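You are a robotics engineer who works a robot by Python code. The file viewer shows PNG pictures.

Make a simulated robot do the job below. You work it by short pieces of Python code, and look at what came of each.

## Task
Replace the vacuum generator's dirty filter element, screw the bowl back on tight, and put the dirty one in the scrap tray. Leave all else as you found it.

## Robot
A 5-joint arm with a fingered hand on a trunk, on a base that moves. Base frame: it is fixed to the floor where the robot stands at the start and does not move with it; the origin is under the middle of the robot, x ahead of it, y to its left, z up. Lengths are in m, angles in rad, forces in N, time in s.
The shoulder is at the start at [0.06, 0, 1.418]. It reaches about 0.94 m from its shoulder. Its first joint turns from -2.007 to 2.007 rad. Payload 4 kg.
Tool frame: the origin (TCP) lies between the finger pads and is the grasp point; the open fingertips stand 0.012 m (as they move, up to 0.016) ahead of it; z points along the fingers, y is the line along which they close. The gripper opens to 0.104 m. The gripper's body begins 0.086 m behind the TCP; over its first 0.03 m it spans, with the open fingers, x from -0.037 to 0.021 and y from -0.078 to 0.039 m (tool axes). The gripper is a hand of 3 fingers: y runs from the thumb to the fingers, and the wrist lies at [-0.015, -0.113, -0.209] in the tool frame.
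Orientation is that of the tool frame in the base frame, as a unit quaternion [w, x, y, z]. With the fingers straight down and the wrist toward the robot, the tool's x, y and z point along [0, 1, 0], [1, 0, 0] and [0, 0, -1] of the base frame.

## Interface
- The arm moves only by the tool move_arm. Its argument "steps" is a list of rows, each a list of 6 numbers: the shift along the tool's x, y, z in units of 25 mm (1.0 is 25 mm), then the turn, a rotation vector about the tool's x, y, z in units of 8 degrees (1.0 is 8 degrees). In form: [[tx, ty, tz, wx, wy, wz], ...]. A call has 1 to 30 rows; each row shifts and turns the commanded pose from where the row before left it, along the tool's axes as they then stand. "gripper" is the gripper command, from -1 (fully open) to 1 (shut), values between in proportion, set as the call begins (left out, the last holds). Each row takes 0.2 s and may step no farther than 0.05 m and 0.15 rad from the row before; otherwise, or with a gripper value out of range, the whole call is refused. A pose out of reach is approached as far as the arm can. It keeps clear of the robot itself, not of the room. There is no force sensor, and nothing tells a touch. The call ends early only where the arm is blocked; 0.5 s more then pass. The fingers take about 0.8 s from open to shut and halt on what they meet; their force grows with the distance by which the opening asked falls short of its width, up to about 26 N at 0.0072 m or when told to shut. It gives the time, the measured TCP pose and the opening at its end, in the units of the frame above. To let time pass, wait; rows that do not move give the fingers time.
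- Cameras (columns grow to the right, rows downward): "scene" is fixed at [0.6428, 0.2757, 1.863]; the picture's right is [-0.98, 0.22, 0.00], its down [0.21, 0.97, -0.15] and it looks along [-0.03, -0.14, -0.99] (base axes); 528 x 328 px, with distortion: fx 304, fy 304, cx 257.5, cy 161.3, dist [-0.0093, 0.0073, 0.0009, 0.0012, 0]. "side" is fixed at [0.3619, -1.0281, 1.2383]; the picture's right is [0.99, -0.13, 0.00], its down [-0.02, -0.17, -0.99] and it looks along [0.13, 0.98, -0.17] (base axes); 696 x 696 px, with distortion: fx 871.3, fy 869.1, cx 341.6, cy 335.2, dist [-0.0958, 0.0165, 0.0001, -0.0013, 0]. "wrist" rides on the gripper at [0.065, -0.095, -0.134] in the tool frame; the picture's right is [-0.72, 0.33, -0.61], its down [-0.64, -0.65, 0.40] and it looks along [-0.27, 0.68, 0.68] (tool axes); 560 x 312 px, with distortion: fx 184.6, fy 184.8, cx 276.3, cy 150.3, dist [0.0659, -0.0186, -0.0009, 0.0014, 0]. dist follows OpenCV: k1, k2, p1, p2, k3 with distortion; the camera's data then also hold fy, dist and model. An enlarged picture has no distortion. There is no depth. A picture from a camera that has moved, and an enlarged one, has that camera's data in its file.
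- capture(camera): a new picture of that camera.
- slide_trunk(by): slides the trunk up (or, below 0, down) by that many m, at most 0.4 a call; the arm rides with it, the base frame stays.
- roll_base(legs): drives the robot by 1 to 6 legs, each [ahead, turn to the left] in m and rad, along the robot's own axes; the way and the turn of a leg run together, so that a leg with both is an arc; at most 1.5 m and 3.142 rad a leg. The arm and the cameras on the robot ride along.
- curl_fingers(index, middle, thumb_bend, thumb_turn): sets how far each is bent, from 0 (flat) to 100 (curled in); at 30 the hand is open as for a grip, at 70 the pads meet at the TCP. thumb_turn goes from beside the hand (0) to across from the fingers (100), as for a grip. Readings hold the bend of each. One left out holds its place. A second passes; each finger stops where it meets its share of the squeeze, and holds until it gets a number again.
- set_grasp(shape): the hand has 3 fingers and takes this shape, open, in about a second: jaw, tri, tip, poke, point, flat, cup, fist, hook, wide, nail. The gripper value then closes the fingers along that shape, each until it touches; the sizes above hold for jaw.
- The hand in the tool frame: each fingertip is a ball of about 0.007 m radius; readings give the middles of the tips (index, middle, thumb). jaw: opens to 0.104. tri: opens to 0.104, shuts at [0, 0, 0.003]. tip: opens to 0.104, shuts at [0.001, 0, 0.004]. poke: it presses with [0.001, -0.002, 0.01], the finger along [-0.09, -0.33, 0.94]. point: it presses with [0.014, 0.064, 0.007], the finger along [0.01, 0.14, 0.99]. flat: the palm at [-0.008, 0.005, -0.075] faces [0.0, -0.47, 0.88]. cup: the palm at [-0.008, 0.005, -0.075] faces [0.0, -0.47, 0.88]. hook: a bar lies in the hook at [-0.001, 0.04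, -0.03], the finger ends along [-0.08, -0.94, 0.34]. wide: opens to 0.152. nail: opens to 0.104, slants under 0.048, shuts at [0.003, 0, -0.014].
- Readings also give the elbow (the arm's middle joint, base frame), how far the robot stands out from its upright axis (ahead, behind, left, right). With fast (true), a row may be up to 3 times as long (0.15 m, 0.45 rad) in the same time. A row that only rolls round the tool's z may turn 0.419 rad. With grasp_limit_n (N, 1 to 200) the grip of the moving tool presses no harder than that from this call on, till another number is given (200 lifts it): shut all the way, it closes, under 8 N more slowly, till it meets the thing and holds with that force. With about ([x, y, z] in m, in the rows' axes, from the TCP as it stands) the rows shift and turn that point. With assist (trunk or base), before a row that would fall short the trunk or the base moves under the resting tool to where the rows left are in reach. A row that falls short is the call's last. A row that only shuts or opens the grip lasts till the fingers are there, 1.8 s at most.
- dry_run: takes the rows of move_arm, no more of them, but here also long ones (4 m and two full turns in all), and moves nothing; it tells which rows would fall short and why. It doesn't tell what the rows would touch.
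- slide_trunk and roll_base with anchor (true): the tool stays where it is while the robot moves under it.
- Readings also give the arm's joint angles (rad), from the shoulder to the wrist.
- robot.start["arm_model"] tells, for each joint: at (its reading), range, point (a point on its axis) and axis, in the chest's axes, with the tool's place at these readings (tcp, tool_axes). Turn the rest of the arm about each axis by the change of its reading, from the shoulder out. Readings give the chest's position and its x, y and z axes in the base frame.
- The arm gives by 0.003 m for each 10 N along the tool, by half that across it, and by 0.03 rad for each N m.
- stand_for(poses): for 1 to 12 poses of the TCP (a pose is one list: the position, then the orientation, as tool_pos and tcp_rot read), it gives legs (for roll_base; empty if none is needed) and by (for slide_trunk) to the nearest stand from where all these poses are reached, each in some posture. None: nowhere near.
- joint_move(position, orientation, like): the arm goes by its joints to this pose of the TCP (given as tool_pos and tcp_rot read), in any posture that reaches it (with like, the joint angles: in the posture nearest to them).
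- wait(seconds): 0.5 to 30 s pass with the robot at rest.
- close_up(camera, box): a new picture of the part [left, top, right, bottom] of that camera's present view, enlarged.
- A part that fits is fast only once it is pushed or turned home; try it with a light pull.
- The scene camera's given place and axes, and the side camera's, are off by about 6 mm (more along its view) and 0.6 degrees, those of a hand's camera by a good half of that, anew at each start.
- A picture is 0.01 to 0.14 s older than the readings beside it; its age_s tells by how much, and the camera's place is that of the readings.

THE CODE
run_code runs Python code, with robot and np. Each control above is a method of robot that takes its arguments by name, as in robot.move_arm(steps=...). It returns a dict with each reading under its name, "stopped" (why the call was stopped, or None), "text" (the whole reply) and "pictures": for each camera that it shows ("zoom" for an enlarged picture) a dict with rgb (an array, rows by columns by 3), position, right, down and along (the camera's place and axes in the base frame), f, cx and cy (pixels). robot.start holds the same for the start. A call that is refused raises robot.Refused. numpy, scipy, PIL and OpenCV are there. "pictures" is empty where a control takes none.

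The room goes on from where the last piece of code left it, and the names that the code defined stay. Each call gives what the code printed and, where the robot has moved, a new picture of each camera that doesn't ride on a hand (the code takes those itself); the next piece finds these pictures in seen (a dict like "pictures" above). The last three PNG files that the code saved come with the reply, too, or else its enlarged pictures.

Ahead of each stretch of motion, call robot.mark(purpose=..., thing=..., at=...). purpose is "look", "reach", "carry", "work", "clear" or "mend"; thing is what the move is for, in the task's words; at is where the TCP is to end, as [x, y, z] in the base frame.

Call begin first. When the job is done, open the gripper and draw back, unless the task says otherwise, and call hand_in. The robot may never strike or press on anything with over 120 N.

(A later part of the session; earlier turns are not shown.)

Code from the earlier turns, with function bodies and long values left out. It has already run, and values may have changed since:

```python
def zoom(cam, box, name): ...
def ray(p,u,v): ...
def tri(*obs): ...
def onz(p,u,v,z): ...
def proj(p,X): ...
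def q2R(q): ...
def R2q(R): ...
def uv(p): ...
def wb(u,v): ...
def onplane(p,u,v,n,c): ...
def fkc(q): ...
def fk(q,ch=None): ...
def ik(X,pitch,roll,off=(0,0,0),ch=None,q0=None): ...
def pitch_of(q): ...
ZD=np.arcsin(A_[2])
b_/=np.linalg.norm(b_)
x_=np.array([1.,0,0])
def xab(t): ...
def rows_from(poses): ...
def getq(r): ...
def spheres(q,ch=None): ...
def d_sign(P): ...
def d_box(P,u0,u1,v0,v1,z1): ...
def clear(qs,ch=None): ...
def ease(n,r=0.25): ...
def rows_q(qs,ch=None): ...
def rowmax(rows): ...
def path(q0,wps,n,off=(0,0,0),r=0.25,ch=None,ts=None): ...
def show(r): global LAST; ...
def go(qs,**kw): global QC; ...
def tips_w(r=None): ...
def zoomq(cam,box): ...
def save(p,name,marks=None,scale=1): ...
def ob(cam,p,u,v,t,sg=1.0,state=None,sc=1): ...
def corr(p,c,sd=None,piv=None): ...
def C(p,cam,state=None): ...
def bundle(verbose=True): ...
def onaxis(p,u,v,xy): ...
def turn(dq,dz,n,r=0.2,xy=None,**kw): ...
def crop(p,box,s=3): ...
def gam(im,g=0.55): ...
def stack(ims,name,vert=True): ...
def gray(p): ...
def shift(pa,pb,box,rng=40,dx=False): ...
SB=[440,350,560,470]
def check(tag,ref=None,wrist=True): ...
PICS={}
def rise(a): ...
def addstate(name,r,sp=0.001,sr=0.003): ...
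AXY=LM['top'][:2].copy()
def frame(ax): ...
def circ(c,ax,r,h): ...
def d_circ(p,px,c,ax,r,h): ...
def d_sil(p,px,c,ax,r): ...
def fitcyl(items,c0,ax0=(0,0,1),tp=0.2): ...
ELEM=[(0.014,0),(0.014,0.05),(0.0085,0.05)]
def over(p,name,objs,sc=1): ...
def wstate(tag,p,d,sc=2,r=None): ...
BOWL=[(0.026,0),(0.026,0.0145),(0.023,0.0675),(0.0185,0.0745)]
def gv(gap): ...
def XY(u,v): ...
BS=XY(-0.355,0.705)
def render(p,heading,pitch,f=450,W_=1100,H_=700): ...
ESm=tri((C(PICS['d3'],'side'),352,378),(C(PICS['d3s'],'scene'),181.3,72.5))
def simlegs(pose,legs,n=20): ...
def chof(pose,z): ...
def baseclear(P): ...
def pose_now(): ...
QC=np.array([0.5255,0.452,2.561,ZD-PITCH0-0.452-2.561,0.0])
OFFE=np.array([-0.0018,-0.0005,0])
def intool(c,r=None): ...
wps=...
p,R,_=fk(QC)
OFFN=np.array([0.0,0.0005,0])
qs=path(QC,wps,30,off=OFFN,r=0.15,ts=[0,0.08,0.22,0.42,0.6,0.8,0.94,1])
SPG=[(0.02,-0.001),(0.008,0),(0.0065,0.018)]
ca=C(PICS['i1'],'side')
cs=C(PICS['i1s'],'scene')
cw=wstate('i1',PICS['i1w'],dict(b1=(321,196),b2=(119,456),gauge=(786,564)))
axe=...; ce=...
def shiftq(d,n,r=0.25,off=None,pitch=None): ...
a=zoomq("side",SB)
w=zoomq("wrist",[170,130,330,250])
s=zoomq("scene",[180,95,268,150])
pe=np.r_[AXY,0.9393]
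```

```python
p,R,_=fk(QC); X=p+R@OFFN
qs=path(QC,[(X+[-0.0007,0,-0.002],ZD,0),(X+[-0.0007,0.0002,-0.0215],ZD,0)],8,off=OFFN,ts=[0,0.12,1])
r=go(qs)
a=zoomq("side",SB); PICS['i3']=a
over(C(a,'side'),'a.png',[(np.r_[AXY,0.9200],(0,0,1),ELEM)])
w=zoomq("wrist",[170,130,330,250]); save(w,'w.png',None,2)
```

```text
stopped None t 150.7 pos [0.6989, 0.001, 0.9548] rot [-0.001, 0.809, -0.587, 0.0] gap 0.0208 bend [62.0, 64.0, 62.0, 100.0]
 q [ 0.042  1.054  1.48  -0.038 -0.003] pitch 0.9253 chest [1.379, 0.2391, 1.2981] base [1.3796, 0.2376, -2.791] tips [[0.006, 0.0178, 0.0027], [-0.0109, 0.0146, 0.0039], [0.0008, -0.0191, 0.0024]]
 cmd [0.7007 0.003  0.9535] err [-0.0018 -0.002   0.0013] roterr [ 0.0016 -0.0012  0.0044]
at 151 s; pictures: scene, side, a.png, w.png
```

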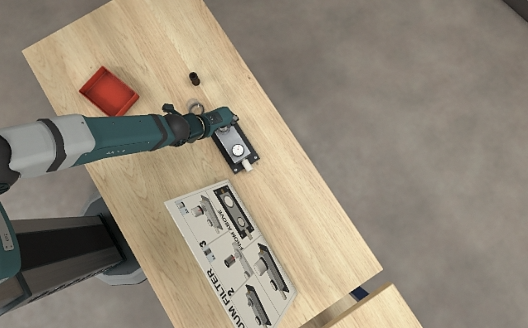

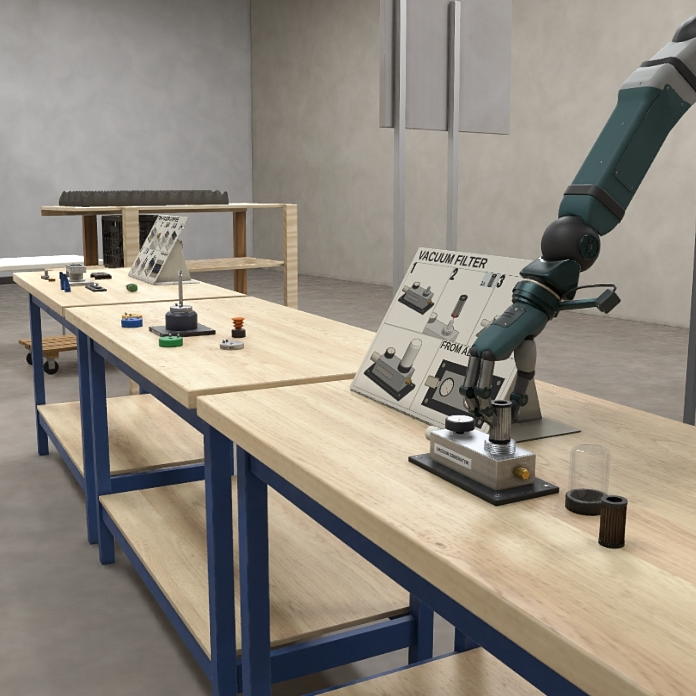

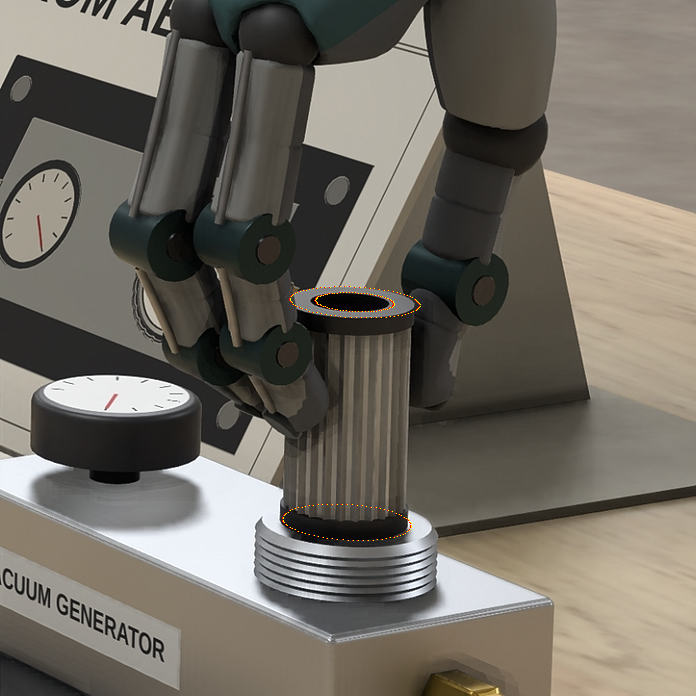

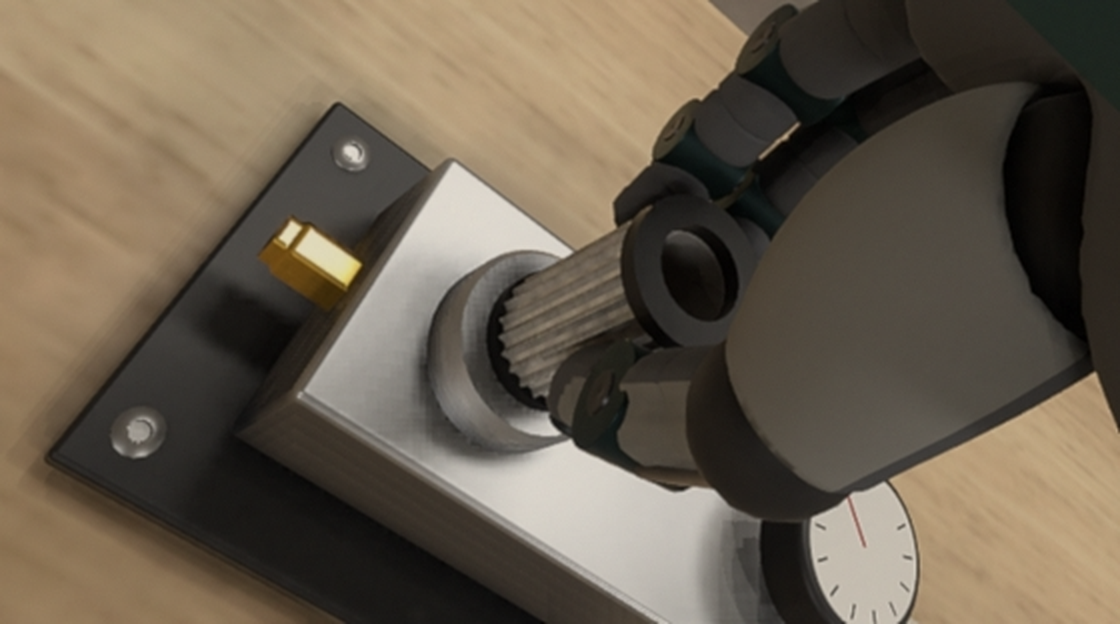

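```python
cbs,_=fitcyl([(C(PICS['d3'],'side'),[(85,385)],0.026,None,1),(C(PICS['d3'],'side'),[(107,160),(101,300),(327,170),(320,310)],0.023,None,1),(C(PICS['d3'],'side'),[(200,465),(130,452)],0.026,0,1),
  (C(PICS['d3s'],'scene'),[(481,505),(400,586),(455,565),(340,562)],0.026,0,2)],np.r_[BS,0.86],tp=0.002)
BSm=cbs[:2]
robot.mark(purpose="clear",thing="new filter element",at=[float(AXY[0]),float(AXY[1]),0.995])
r=go([QC]*3,gripper=gv(0.068))
p,R,_=fk(QC); X=p+R@OFFE
robot.mark(purpose="reach",thing="filter bowl",at=[float(BSm[0]),float(BSm[1]),0.922])
BT=BSm+[0.001,0.001]
qs=path(QC,[(np.r_[X[:2],0.985],ZD,0),(np.r_[X[:2]*0.7+BT*0.3,1.002],ZD,0),(np.r_[X[:2]*0.2+BT*0.8,0.99],ZD,0),(np.r_[BT,0.96],ZD,0),(np.r_[BT,0.9215],ZD,0)],18,off=OFFE)
for q in qs[::2]:
    p,R,_=fk(q); X_=p+R@OFFE; print(round(X_[2]-0.012,4), np.linalg.norm(X_[:2]-AXY).round(4), np.linalg.norm(X_[:2]-BSm).round(4), np.linalg.norm((p+R@[0,0.05,0])[:2]-ESm[0][:2]).round(3))
r=go(qs)
T=tips_w(); print(np.linalg.norm(T[:,:2]-BSm,axis=1),T[:,2])
a=zoomq("side",[520,395,660,535]); PICS['g1']=a; save(a,'a.png',proj(C(a,'side'),T))
w=zoomq("wrist",[170,130,330,250]); over(C(w,'wrist'),'w.png',[(cbs,(0,0,1),BOWL)],2)
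a2_=zoomq("side",SB); over(C(a2_,'side'),'a2.png',[(np.r_[AXY,0.9200],(0,0,1),ELEM)])
```

```text
fit c [ 0.7824 -0.0946  0.8605] tilt deg [-0.1532  0.0281] res [0.8 2.7 2.2 0.1 0.6 0.2 1.6 1.4 1.4 2.2 3.5]
stopped None t 152.3 pos [0.6996, 0.0014, 0.9525] rot [-0.001, 0.809, -0.588, 0.0] gap 0.0695 bend [44.0, 44.0, 43.0, 99.0]
 q [ 0.042  1.058  1.478 -0.038 -0.002] pitch 0.9273 chest [1.3784, 0.2391, 1.2981] base [1.3796, 0.2376, -2.791] tips [[0.0062, 0.04, 0.0038], [-0.0105, 0.0406, 0.0045], [-0.0001, -0.0423, 0.0037]]
 cmd [0.7007 0.003  0.9535] err [-0.0011 -0.0016 -0.001 ] roterr [ 0.0016 -0.0012  0.0028]
0.9415 0.0047 0.1288 0.218
0.9526 0.0047 0.1288 0.218
0.9721 0.0047 0.1288 0.218
0.988 0.0211 0.1038 0.192
0.9887 0.054 0.0708 0.157
0.9823 0.0862 0.0387 0.123
0.9684 0.113 0.0119 0.095
0.9405 0.1247 0.0014 0.084
0.9195 0.1247 0.0014 0.084
0.9095 0.1247 0.0014 0.084
stopped None t 156.1 pos [0.784, -0.0972, 0.9199] rot [-0.003, 0.861, -0.508, 0.001] gap 0.0692 bend [44.0, 44.0, 43.0, 99.0]
 q [-0.15   1.072  1.593 -0.168 -0.003] pitch 0.9263 chest [1.3783, 0.239, 1.2981] base [1.3796, 0.2376, -2.791] tips [[0.0062, 0.04, 0.0038], [-0.0111, 0.0408, 0.0027], [-0.0001, -0.0423, 0.0037]]
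 cmd [ 0.7839 -0.0954  0.9215] err [ 0.0001 -0.0018 -0.0016] roterr [ 0.0042 -0.0048  0.0013]
[0.0409 0.0415 0.0425] [0.9158 0.917  0.9165]
at 156 s; pictures: scene, side, a.png, w.png, a2.png
```

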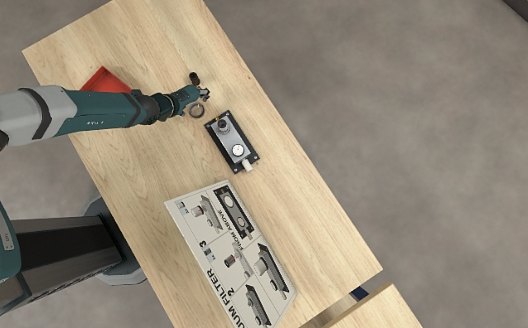

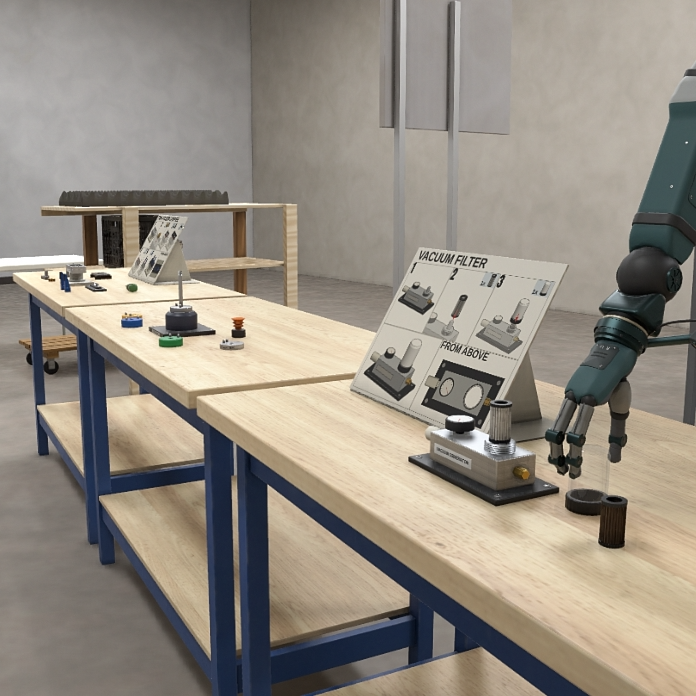

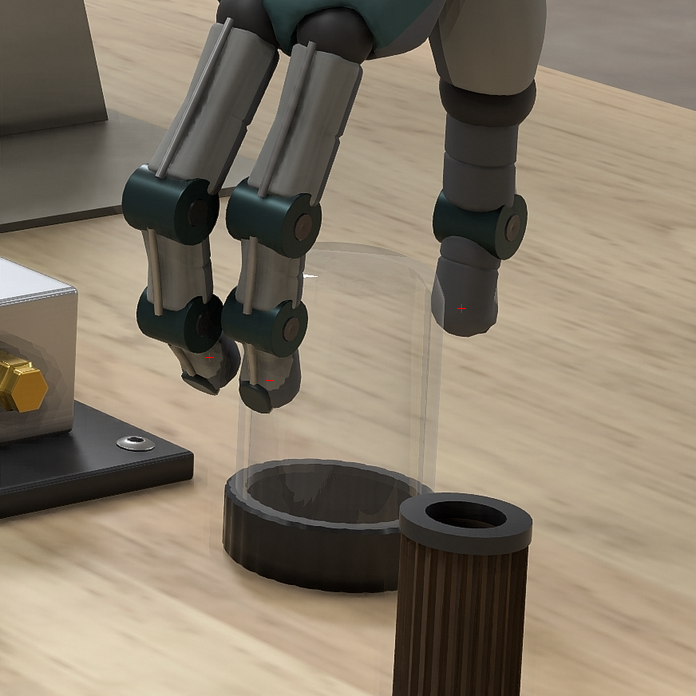

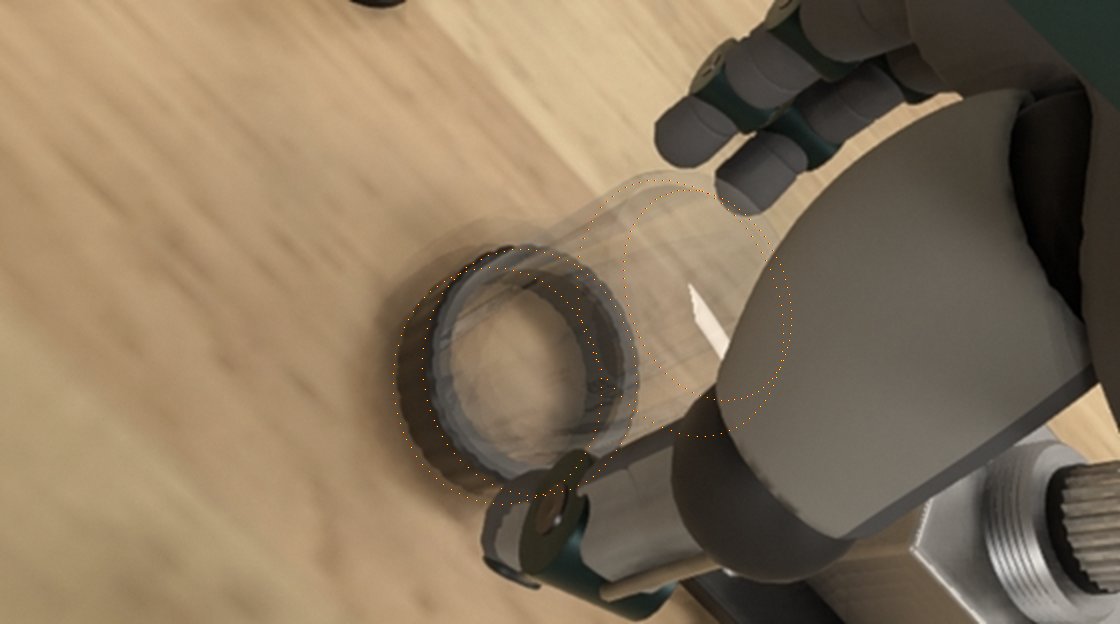

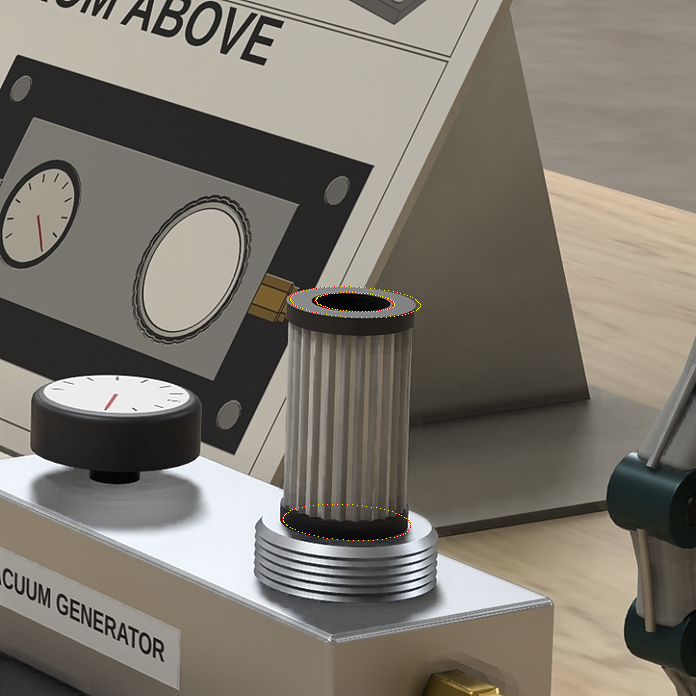

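```python
r=go([QC]*5,gripper=1.0,grasp_limit_n=10)
a=zoomq("side",[520,395,660,535]); PICS['g2']=a; over(C(a,'side'),'a0.png',[(cbs,(0,0,1),BOWL)])
print('moved',shift(PICS['g1'],a,(240,500,380,595),15))
p,R,_=fk(QC); OFFW=R.T@(cbs-p); print('bowl foot in commanded tool frame',OFFW, 'in read frame',intool(cbs))
```

```text
stopped None t 158.1 pos [0.7839, -0.0973, 0.9202] rot [-0.002, 0.861, -0.508, 0.0] gap 0.0383 bend [58.0, 56.0, 55.0, 100.0]
 q [-0.15   1.072  1.595 -0.168 -0.003] pitch 0.9283 chest [1.3784, 0.239, 1.2981] base [1.3796, 0.2376, -2.791] tips [[0.0058, 0.0231, 0.0042], [-0.0111, 0.0242, 0.0032], [-0.0008, -0.0307, 0.0035]]
 cmd [ 0.7839 -0.0954  0.9215] err [ 0.     -0.0019 -0.0013] roterr [ 0.0035 -0.002   0.0013]
moved [ 0.65 -5.7 ]
bowl foot in commanded tool frame [-0.0014  0.0009  0.061 ] in read frame [-0.003   0.0002  0.0597]
at 158 s; pictures: scene, side, a0.png
```

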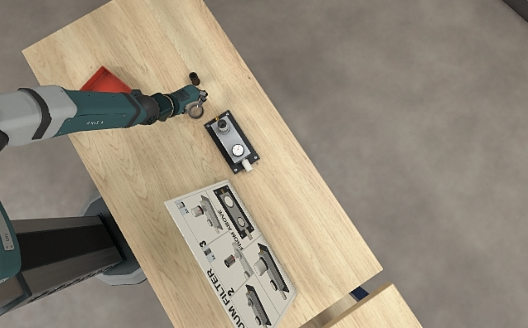

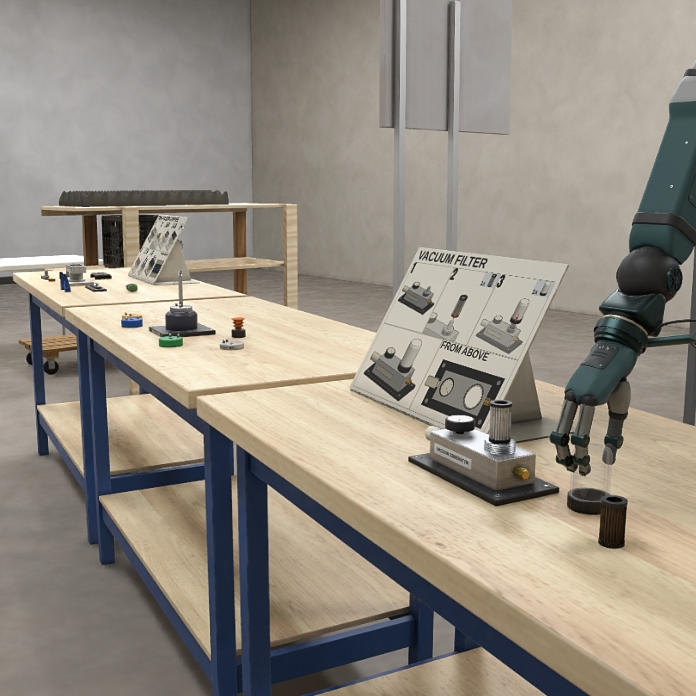

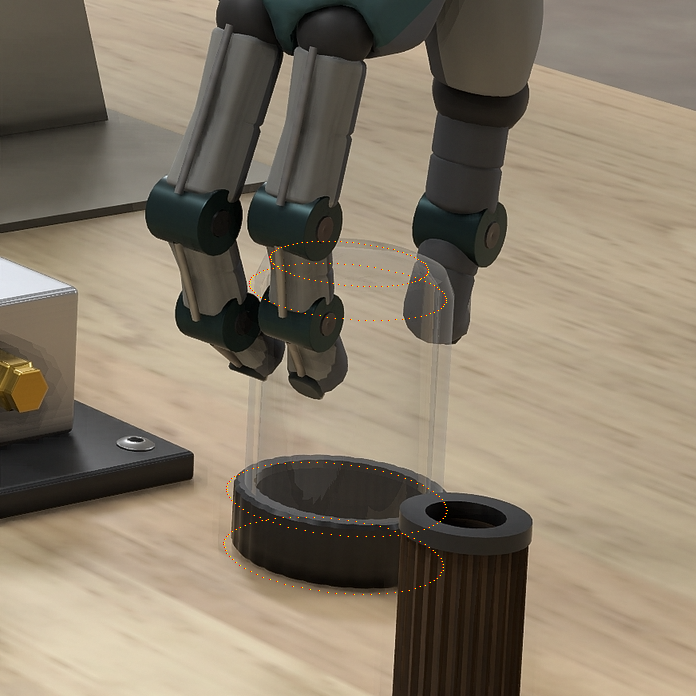

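```python
OFFW=np.array([-0.002,-0.003,0.061])
p,R,_=fk(QC); X=p+R@OFFW
robot.mark(purpose="carry",thing="filter bowl",at=[float(AXY[0]),float(AXY[1]),0.977])
qs=path(QC,[(np.r_[X[:2],0.895],ZD,0),(np.r_[X[:2]*0.8+AXY*0.2,0.955],ZD,0),(np.r_[X[:2]*0.45+AXY*0.55,0.99],ZD,0),(np.r_[X[:2]*0.1+AXY*0.9,0.997],ZD,0),(np.r_[AXY,0.985],ZD,0),(np.r_[AXY,0.96],ZD,0),(np.r_[AXY,0.926],ZD,0)],28,off=OFFW,r=0.2,ts=[0,0.12,0.3,0.44,0.58,0.69,0.82,1])
for q in qs[::2]:
    p,R,_=fk(q); X_=p+R@OFFW; print(round(X_[2],4), np.linalg.norm(X_[:2]-AXY).round(4),end=' | ')
print(clear(qs))
r=go(qs)
a=zoomq("side",SB); PICS['p1']=a; over(C(a,'side'),'a.png',[(np.r_[AXY,0.926],(0,0,1),BOWL)])
w=zoomq("wrist",[170,130,330,250]); PICS['p1w']=w; save(w,'w.png',None,2)
s=zoomq("scene",[180,95,268,150]); PICS['p1s']=s; over(C(s,'scene'),'s.png',[(np.r_[AXY,0.926],(0,0,1),BOWL[:2])],2)
```

```text
0.8605 0.125 | 0.8667 0.125 | 0.88 0.125 | 0.9041 0.1241 | 0.9347 0.1124 | 0.9622 0.0944 | 0.9862 0.0655 | 0.9944 0.0353 | 0.9969 0.0112 | 0.987 0.0003 | 0.9715 0.0 | 0.954 0.0 | 0.9391 0.0 | 0.9303 0.0 | 0.926 0.0 | {'sign': np.float64(0.139), 'bench': np.float64(0.057), 'gen': np.float64(0.056), 'bowl': np.float64(0.023), 'tray': np.float64(0.111)}
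stopped None t 164.0 pos [0.7001, -0.0052, 0.9865] rot [0.0, 0.811, -0.585, -0.001] gap 0.0382 bend [58.0, 57.0, 55.0, 100.0]
 q [ 0.033  0.988  1.499  0.01  -0.003] pitch 0.9263 chest [1.3783, 0.239, 1.2981] base [1.3796, 0.2376, -2.791] tips [[0.0071, 0.0233, 0.0041], [-0.0103, 0.0241, 0.0037], [0.0012, -0.0312, 0.0026]]
 cmd [ 0.6991 -0.0026  0.987 ] err [ 0.001  -0.0026 -0.0005] roterr [0.0012 0.0016 0.0027]
at 164 s; pictures: scene, side, a.png, w.png, s.png
```

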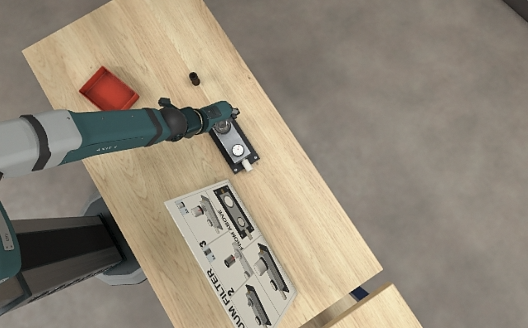

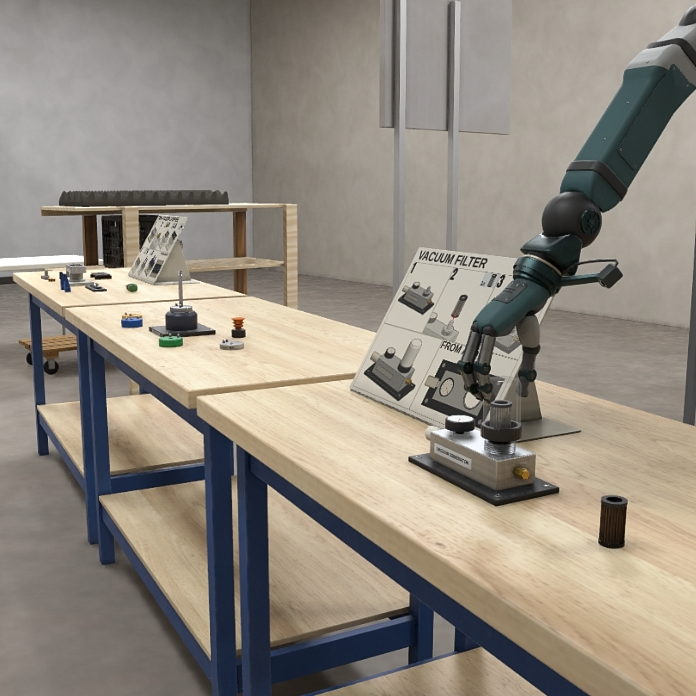

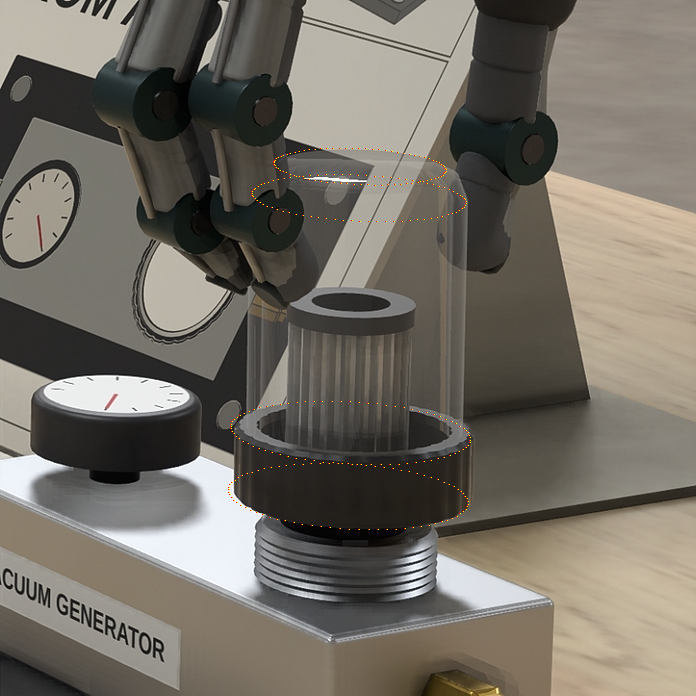

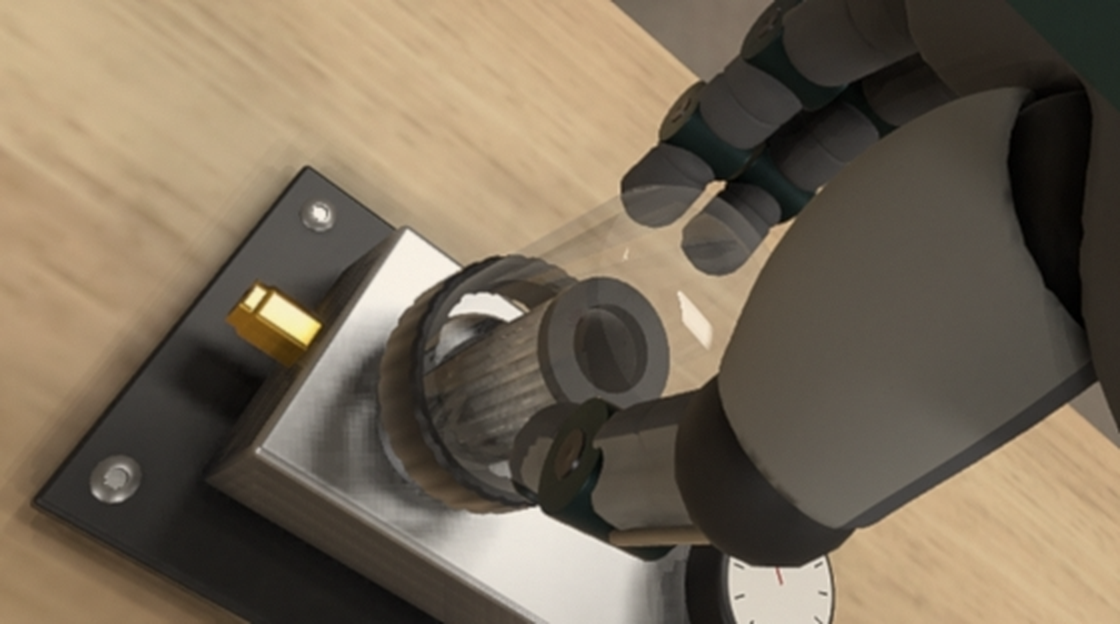

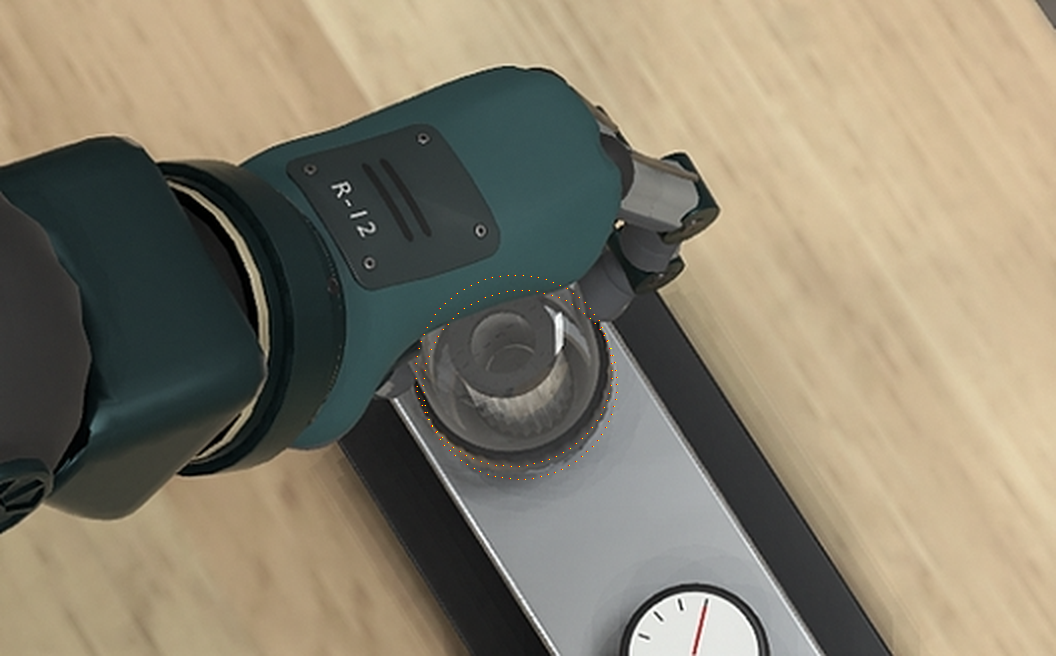

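```python
ca=C(PICS['p1'],'side'); cs=C(PICS['p1s'],'scene'); cw=wstate('p1',PICS['p1w'],dict(b1=(317,215),b2=(115,479)))
cb,axb=fitcyl([(ca,[(234,470),(472,470)],0.026,None,1),(ca,[(247,390),(463,400),(466,230),(248,310)],0.0232,None,1),(ca,[(350,529),(290,522),(420,526)],0.026,0,1),
 (cs,[(420,390),(610,380),(515,465),(575,445),(455,442)],0.026,0,2),
 (cw,[(378,400),(390,340),(400,465),(470,513)],0.026,0,2),(cw,[(510,254),(450,278)],0.026,0.0145,2),(cw,[(540,238),(600,203)],0.0232,None,2)],np.r_[AXY,0.926],tp=0.1)
print('offset',cb[:2]-AXY, uv(cb[:2]-AXY), 'tilt uv',np.degrees(uv(axb[:2])))
over(ca,'a.png',[(cb,axb,BOWL)]); over(cs,'s.png',[(cb,axb,BOWL)],2); over(cw,'w.png',[(cb,axb,BOWL)],2)
```

```text
p1 state offset [ 0.0003  0.0007  0.0003  0.0003 -0.     -0.0003] res [ 0.4 -0.1 -0.3  0.2]
fit c [ 0.7015 -0.0025  0.9267] tilt deg [-0.5635  1.635 ] res [-0.6 -0.9  0.   1.   0.6  0.1  1.6  1.3  1.3  0.5  3.2  4.   3.4  4.6
  1.7  4.7  0.1  1.9  2.   3.4 -1.1  0.1]
offset [ 0.0002 -0.0028] [-0.0027 -0.0007] tilt uv [1.7288 0.0257]
at 164 s; pictures: a.png, s.png, w.png
```

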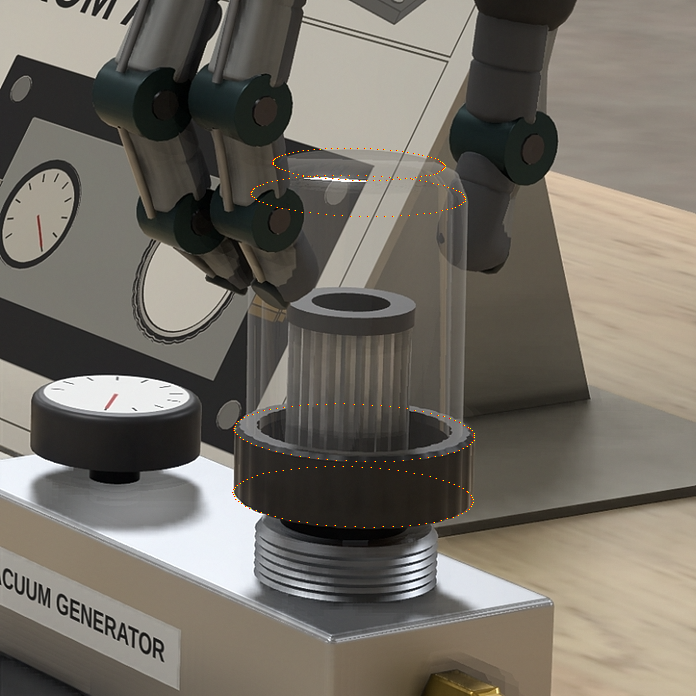

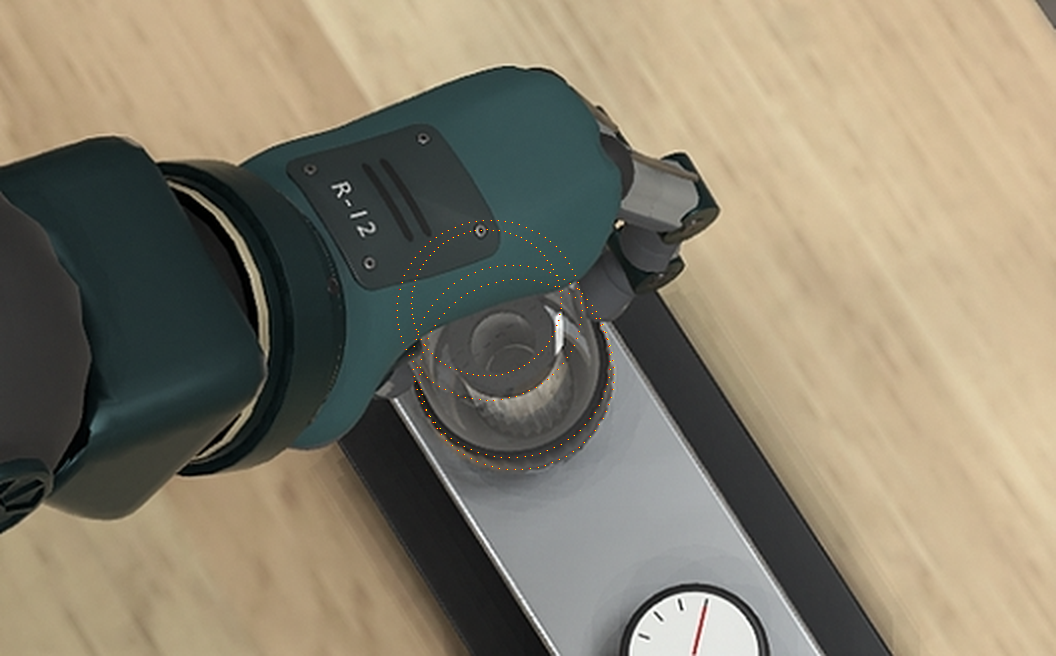

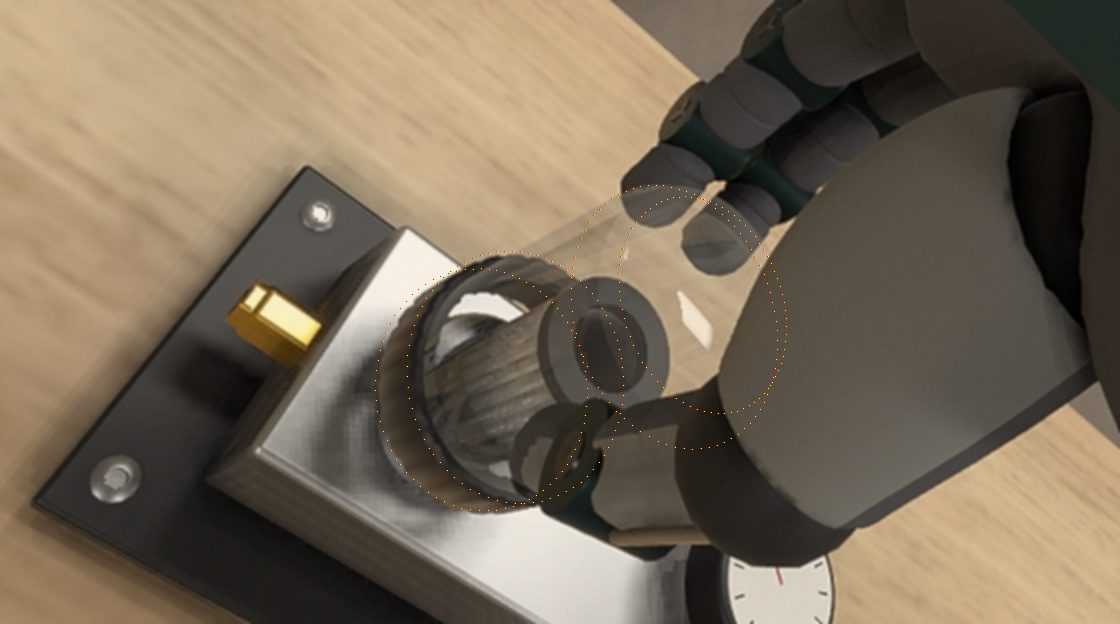

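```python
p,R,_=fk(QC); X=p+R@OFFW
qs=path(QC,[(X+[-0.0005,0.0023,-0.004],ZD,0),(X+[-0.0006,0.0023,-0.0128],ZD,0)],7,off=OFFW,ts=[0,0.4,1])
r=go(qs)
a=zoomq("side",SB); PICS['p2']=a; over(C(a,'side'),'a.png',[(np.r_[AXY,0.9148],(0,0,1),BOWL)]); rise(a)
stack([gam(crop(p_,(210,440,490,625),3),0.7) for p_ in (PICS['l3'],a)],"cmp.png")
```

```text
stopped None t 165.6 pos [0.698, -0.0027, 0.9746] rot [-0.001, 0.811, -0.585, -0.002] gap 0.038 bend [58.0, 57.0, 55.0, 100.0]
 q [ 0.037  1.014  1.487 -0.007 -0.005] pitch 0.9233 chest [1.3787, 0.2388, 1.2981] base [1.3796, 0.2376, -2.791] tips [[0.0071, 0.0233, 0.0041], [-0.0103, 0.0241, 0.0037], [0.0012, -0.0312, 0.0026]]
 cmd [ 0.6985 -0.0003  0.9742] err [-0.0005 -0.0024  0.0004] roterr [0.004  0.0021 0.0063]
rise mm [(0.45, np.float64(5.79)), (0.69, np.float64(5.9)), (0.78, np.float64(5.79)), (0.48, np.float64(5.99)), (0.37, np.float64(5.77)), (0.77, np.float64(6.08))]
at 166 s; pictures: scene, side, a.png, cmp.png
```

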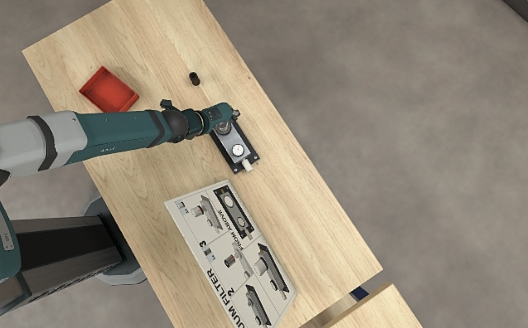

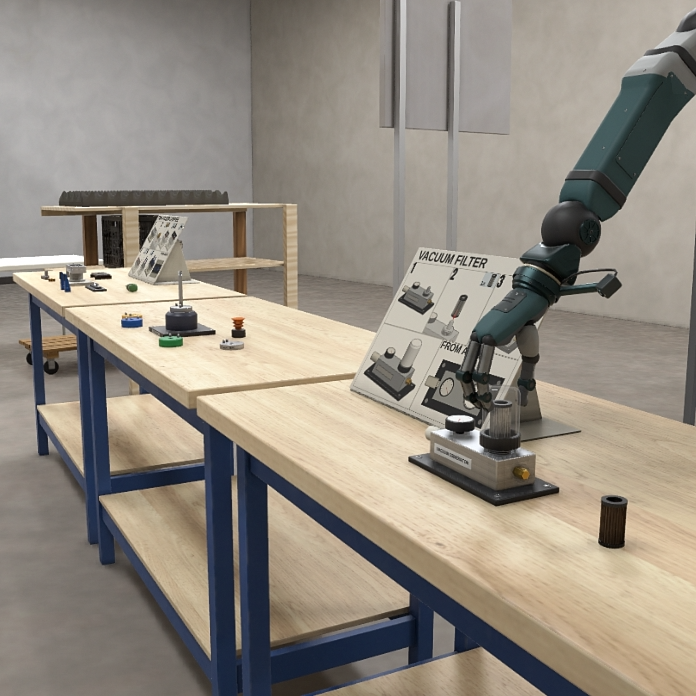

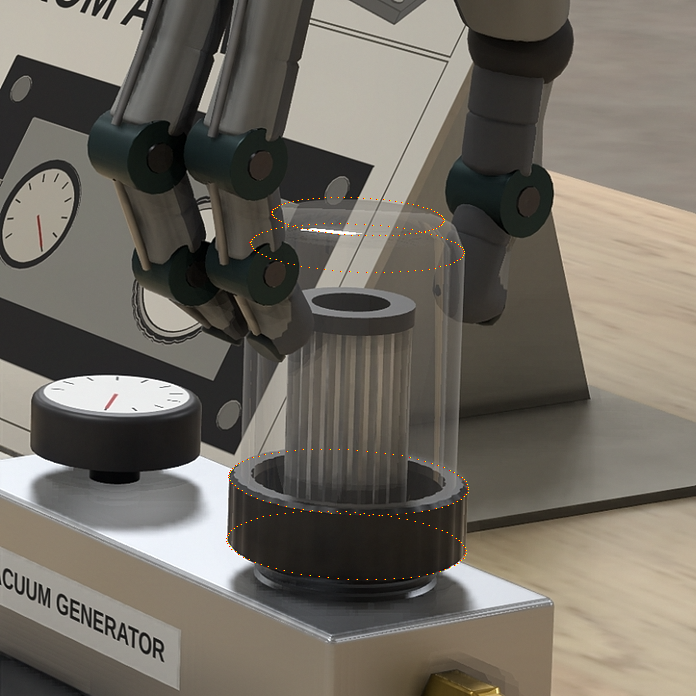

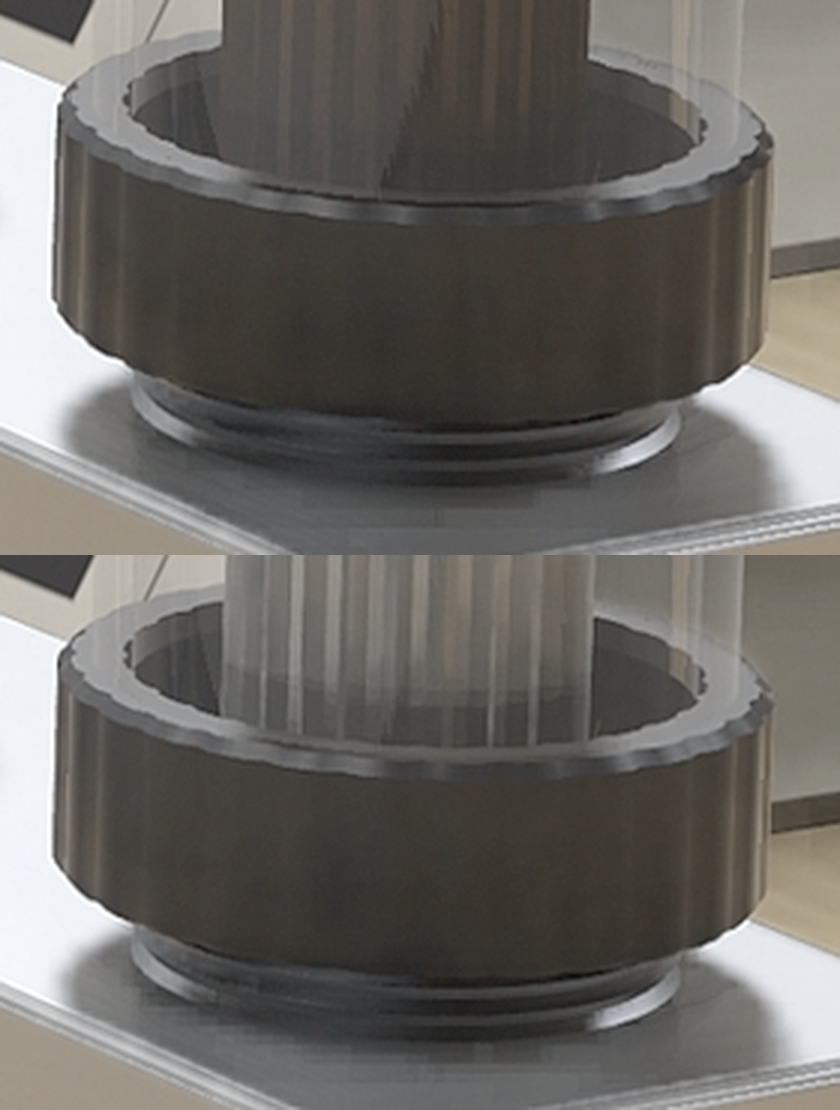

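```python
AXC=AXY+np.array([0.0,0.0016])
OFFB=b_*0.0212+x_*0.001
robot.mark(purpose="reach",thing="filter bowl (turning grip)",at=[0.72,0.007,0.979])
r=robot.curl_fingers(index=19,middle=19,thumb_bend=42); show(r)
a=zoomq("side",SB); rise(a)
qs=path(QC,[(np.r_[AXC,0.9792],np.pi/2,-0.45)],9,off=OFFB)
tt=np.array(LAST['fingertips'])
for q in qs: 
    p,R,_=fk(q); T=p+tt@R.T; print(np.linalg.norm(T[:,:2]-AXC,axis=1),T[:,2])
qb=path(qs[-1],[(np.r_[AXC,0.973],np.pi/2,2.93)],15,off=OFFB,r=0); qc=path(qb[-1],[(np.r_[AXC,0.973],np.pi/2,-2.93)],15,off=OFFB,r=0)
print(min(q[2] for q in qb+qc),clear(qs+qb+qc)); print(robot.dry_run(steps=rows_q(qs+qb[1::2]+qb[-1:]+qc[1::2]))['text'])
r=go(qs)
T=tips_w(); print(np.linalg.norm(T[:,:2]-AXY,axis=1),T[:,2])
a=check('t0'); rise(a)
```

```text
stopped None t 166.9 pos [0.6969, -0.0024, 0.9726] rot [-0.001, 0.811, -0.585, -0.002] gap 0.0759 bend [40.0, 37.0, 44.0, 100.0]
 q [ 0.037  1.016  1.489 -0.007 -0.005] pitch 0.9273 chest [1.3784, 0.2391, 1.2981] base [1.3796, 0.2376, -2.791] tips [[0.0057, 0.0464, 0.0035], [-0.0113, 0.0489, 0.0067], [-0.004, -0.0431, 0.0019]]
rise mm [(0.49, np.float64(7.34)), (0.68, np.float64(5.9)), (0.79, np.float64(5.79)), (0.48, np.float64(5.99)), (0.71, np.float64(5.79)), (0.95, np.float64(6.08))]
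[0.0502 0.0532 0.0398] [0.9707 0.9675 0.9723]
[0.0491 0.0522 0.0409] [0.9697 0.9666 0.9735]
[0.0459 0.0493 0.0437] [0.967  0.9641 0.9767]
[0.0408 0.0447 0.0473] [0.9632 0.9605 0.9817]
[0.0355 0.0399 0.0504] [0.9596 0.957  0.9866]
[0.03   0.0348 0.0529] [0.9562 0.9535 0.9914]
[0.0245 0.0295 0.0548] [0.9532 0.9502 0.996 ]
[0.019  0.0239 0.0562] [0.9506 0.9471 1.0002]
[0.0157 0.02   0.0568] [0.949  0.9451 1.0027]
[0.0145 0.0185 0.057 ] [0.9485 0.9444 1.0036]
0.5816688853673588 {'sign': np.float64(0.121), 'bench': np.float64(0.074), 'gen': np.float64(0.001), 'bowl': np.float64(-0.011), 'tray': np.float64(0.212)}
every row is in reach
fingertips at the last pose, as now bent (base frame): [[0.713, 0.007, 0.941], [0.716, -0.01, 0.937], [0.645, -0.014, 0.997]]
stopped None t 169.2 pos [0.7162, 0.0143, 0.9784] rot [-0.293, 0.874, -0.368, 0.124] gap 0.1029 bend [19.0, 19.0, 38.0, 100.0]
 q [ 0.03   1.381  0.613  1.148 -0.45 ] pitch 1.5713 chest [1.3784, 0.2391, 1.2981] base [1.3796, 0.2376, -2.791] tips [[0.008, 0.0736, -0.0052], [-0.0107, 0.0782, 0.0001], [-0.0037, -0.0428, 0.0008]]
 cmd [0.7158 0.0173 0.9792] err [ 0.0004 -0.003  -0.0008] roterr [ 0.0004 -0.002   0.0003]
[0.0422 0.0431 0.0552] [0.9382 0.9311 1.0036]
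xab [[0.008, 0.0401, 0.0619], [-0.0107, 0.0471, 0.0624], [-0.0037, -0.0251, -0.0347]]
tip z [0.9382 0.9311 1.0036] rad [0.0422 0.0431 0.0552]
colTR [  0.69 -26.2 ]; colTL [  0.41 -34.4 ]; colTM [  0.43 -32.7 ]; colBotR [  0.79 -25.7 ]; colBotL [  0.48 -26.6 ]; bowltopL [ 0.24 19.5 ]; bowltopR [  0.95 -27.  ]; 
rise mm [(0.43, np.float64(7.37)), (0.69, np.float64(5.9)), (0.79, np.float64(5.79)), (0.48, np.float64(5.99)), (0.24, np.float64(-4.39)), (0.95, np.float64(6.08))]
at 169 s; pictures: scene, side, a.png, w.png
```

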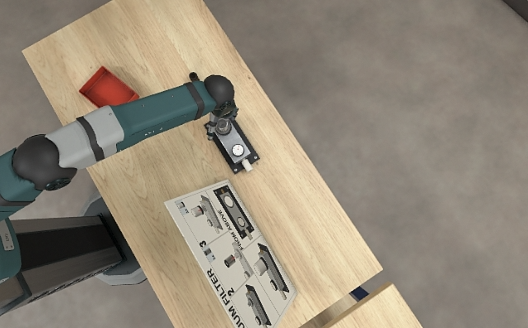

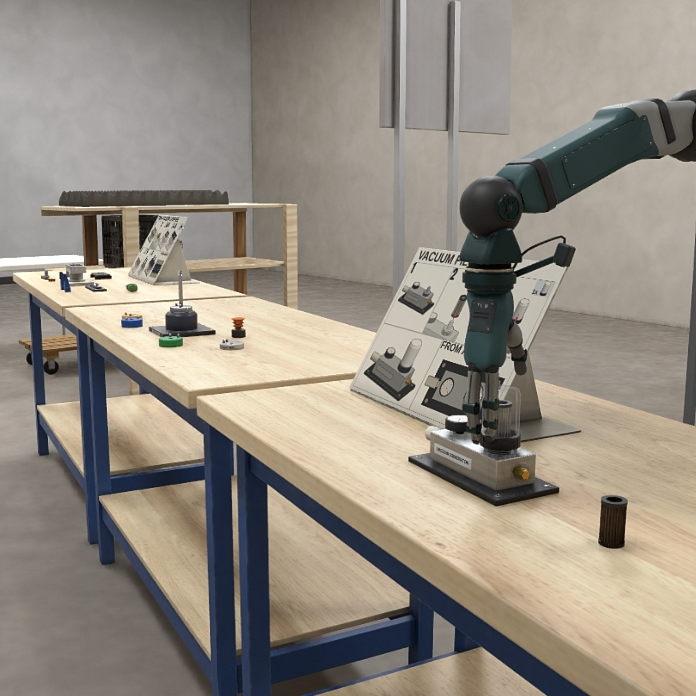

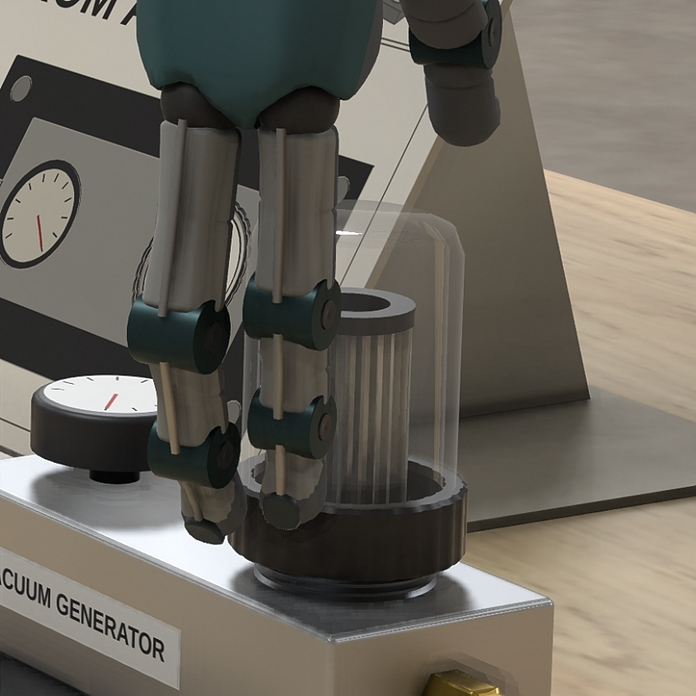

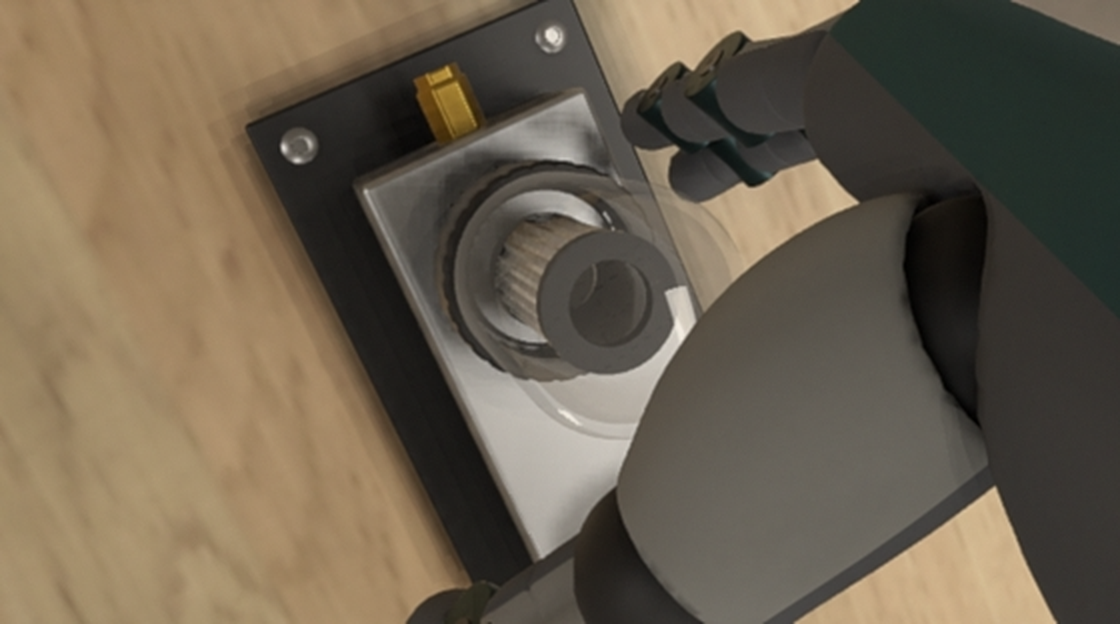

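```python
r=robot.curl_fingers(index=36,middle=36,thumb_bend=82); show(r)
a=check('t1'); rise(a)
```

```text
stopped None t 170.5 pos [0.7144, 0.0143, 0.9768] rot [-0.293, 0.875, -0.366, 0.122] gap 0.0563 bend [30.0, 29.0, 67.0, 100.0]
 q [ 0.028  1.384  0.607  1.148 -0.45 ] pitch 1.5683 chest [1.3789, 0.2364, 1.298] base [1.3795, 0.2376, -2.791] tips [[0.0065, 0.0601, 0.0018], [-0.012, 0.0616, 0.0045], [0.0008, -0.0115, 0.0026]]
xab [[0.0065, 0.0376, 0.0469], [-0.012, 0.0407, 0.0465], [0.0008, -0.0048, -0.0107]]
tip z [0.9392 0.9361 0.9816] rad [0.0283 0.0302 0.03  ]
colTR [  0.69 -26.2 ]; colTL [  0.33 -31.6 ]; colTM [  0.5 -21.4]; colBotR [  0.79 -25.7 ]; colBotL [  0.49 -26.7 ]; bowltopL [ 0.31 33.4 ]; bowltopR [  0.89 -27.1 ]; 
rise mm [(0.5, np.float64(4.82)), (0.69, np.float64(5.9)), (0.79, np.float64(5.79)), (0.49, np.float64(6.02)), (0.31, np.float64(-7.53)), (0.89, np.float64(6.11))]
at 170 s; pictures: scene, side, a.png, w.png
```

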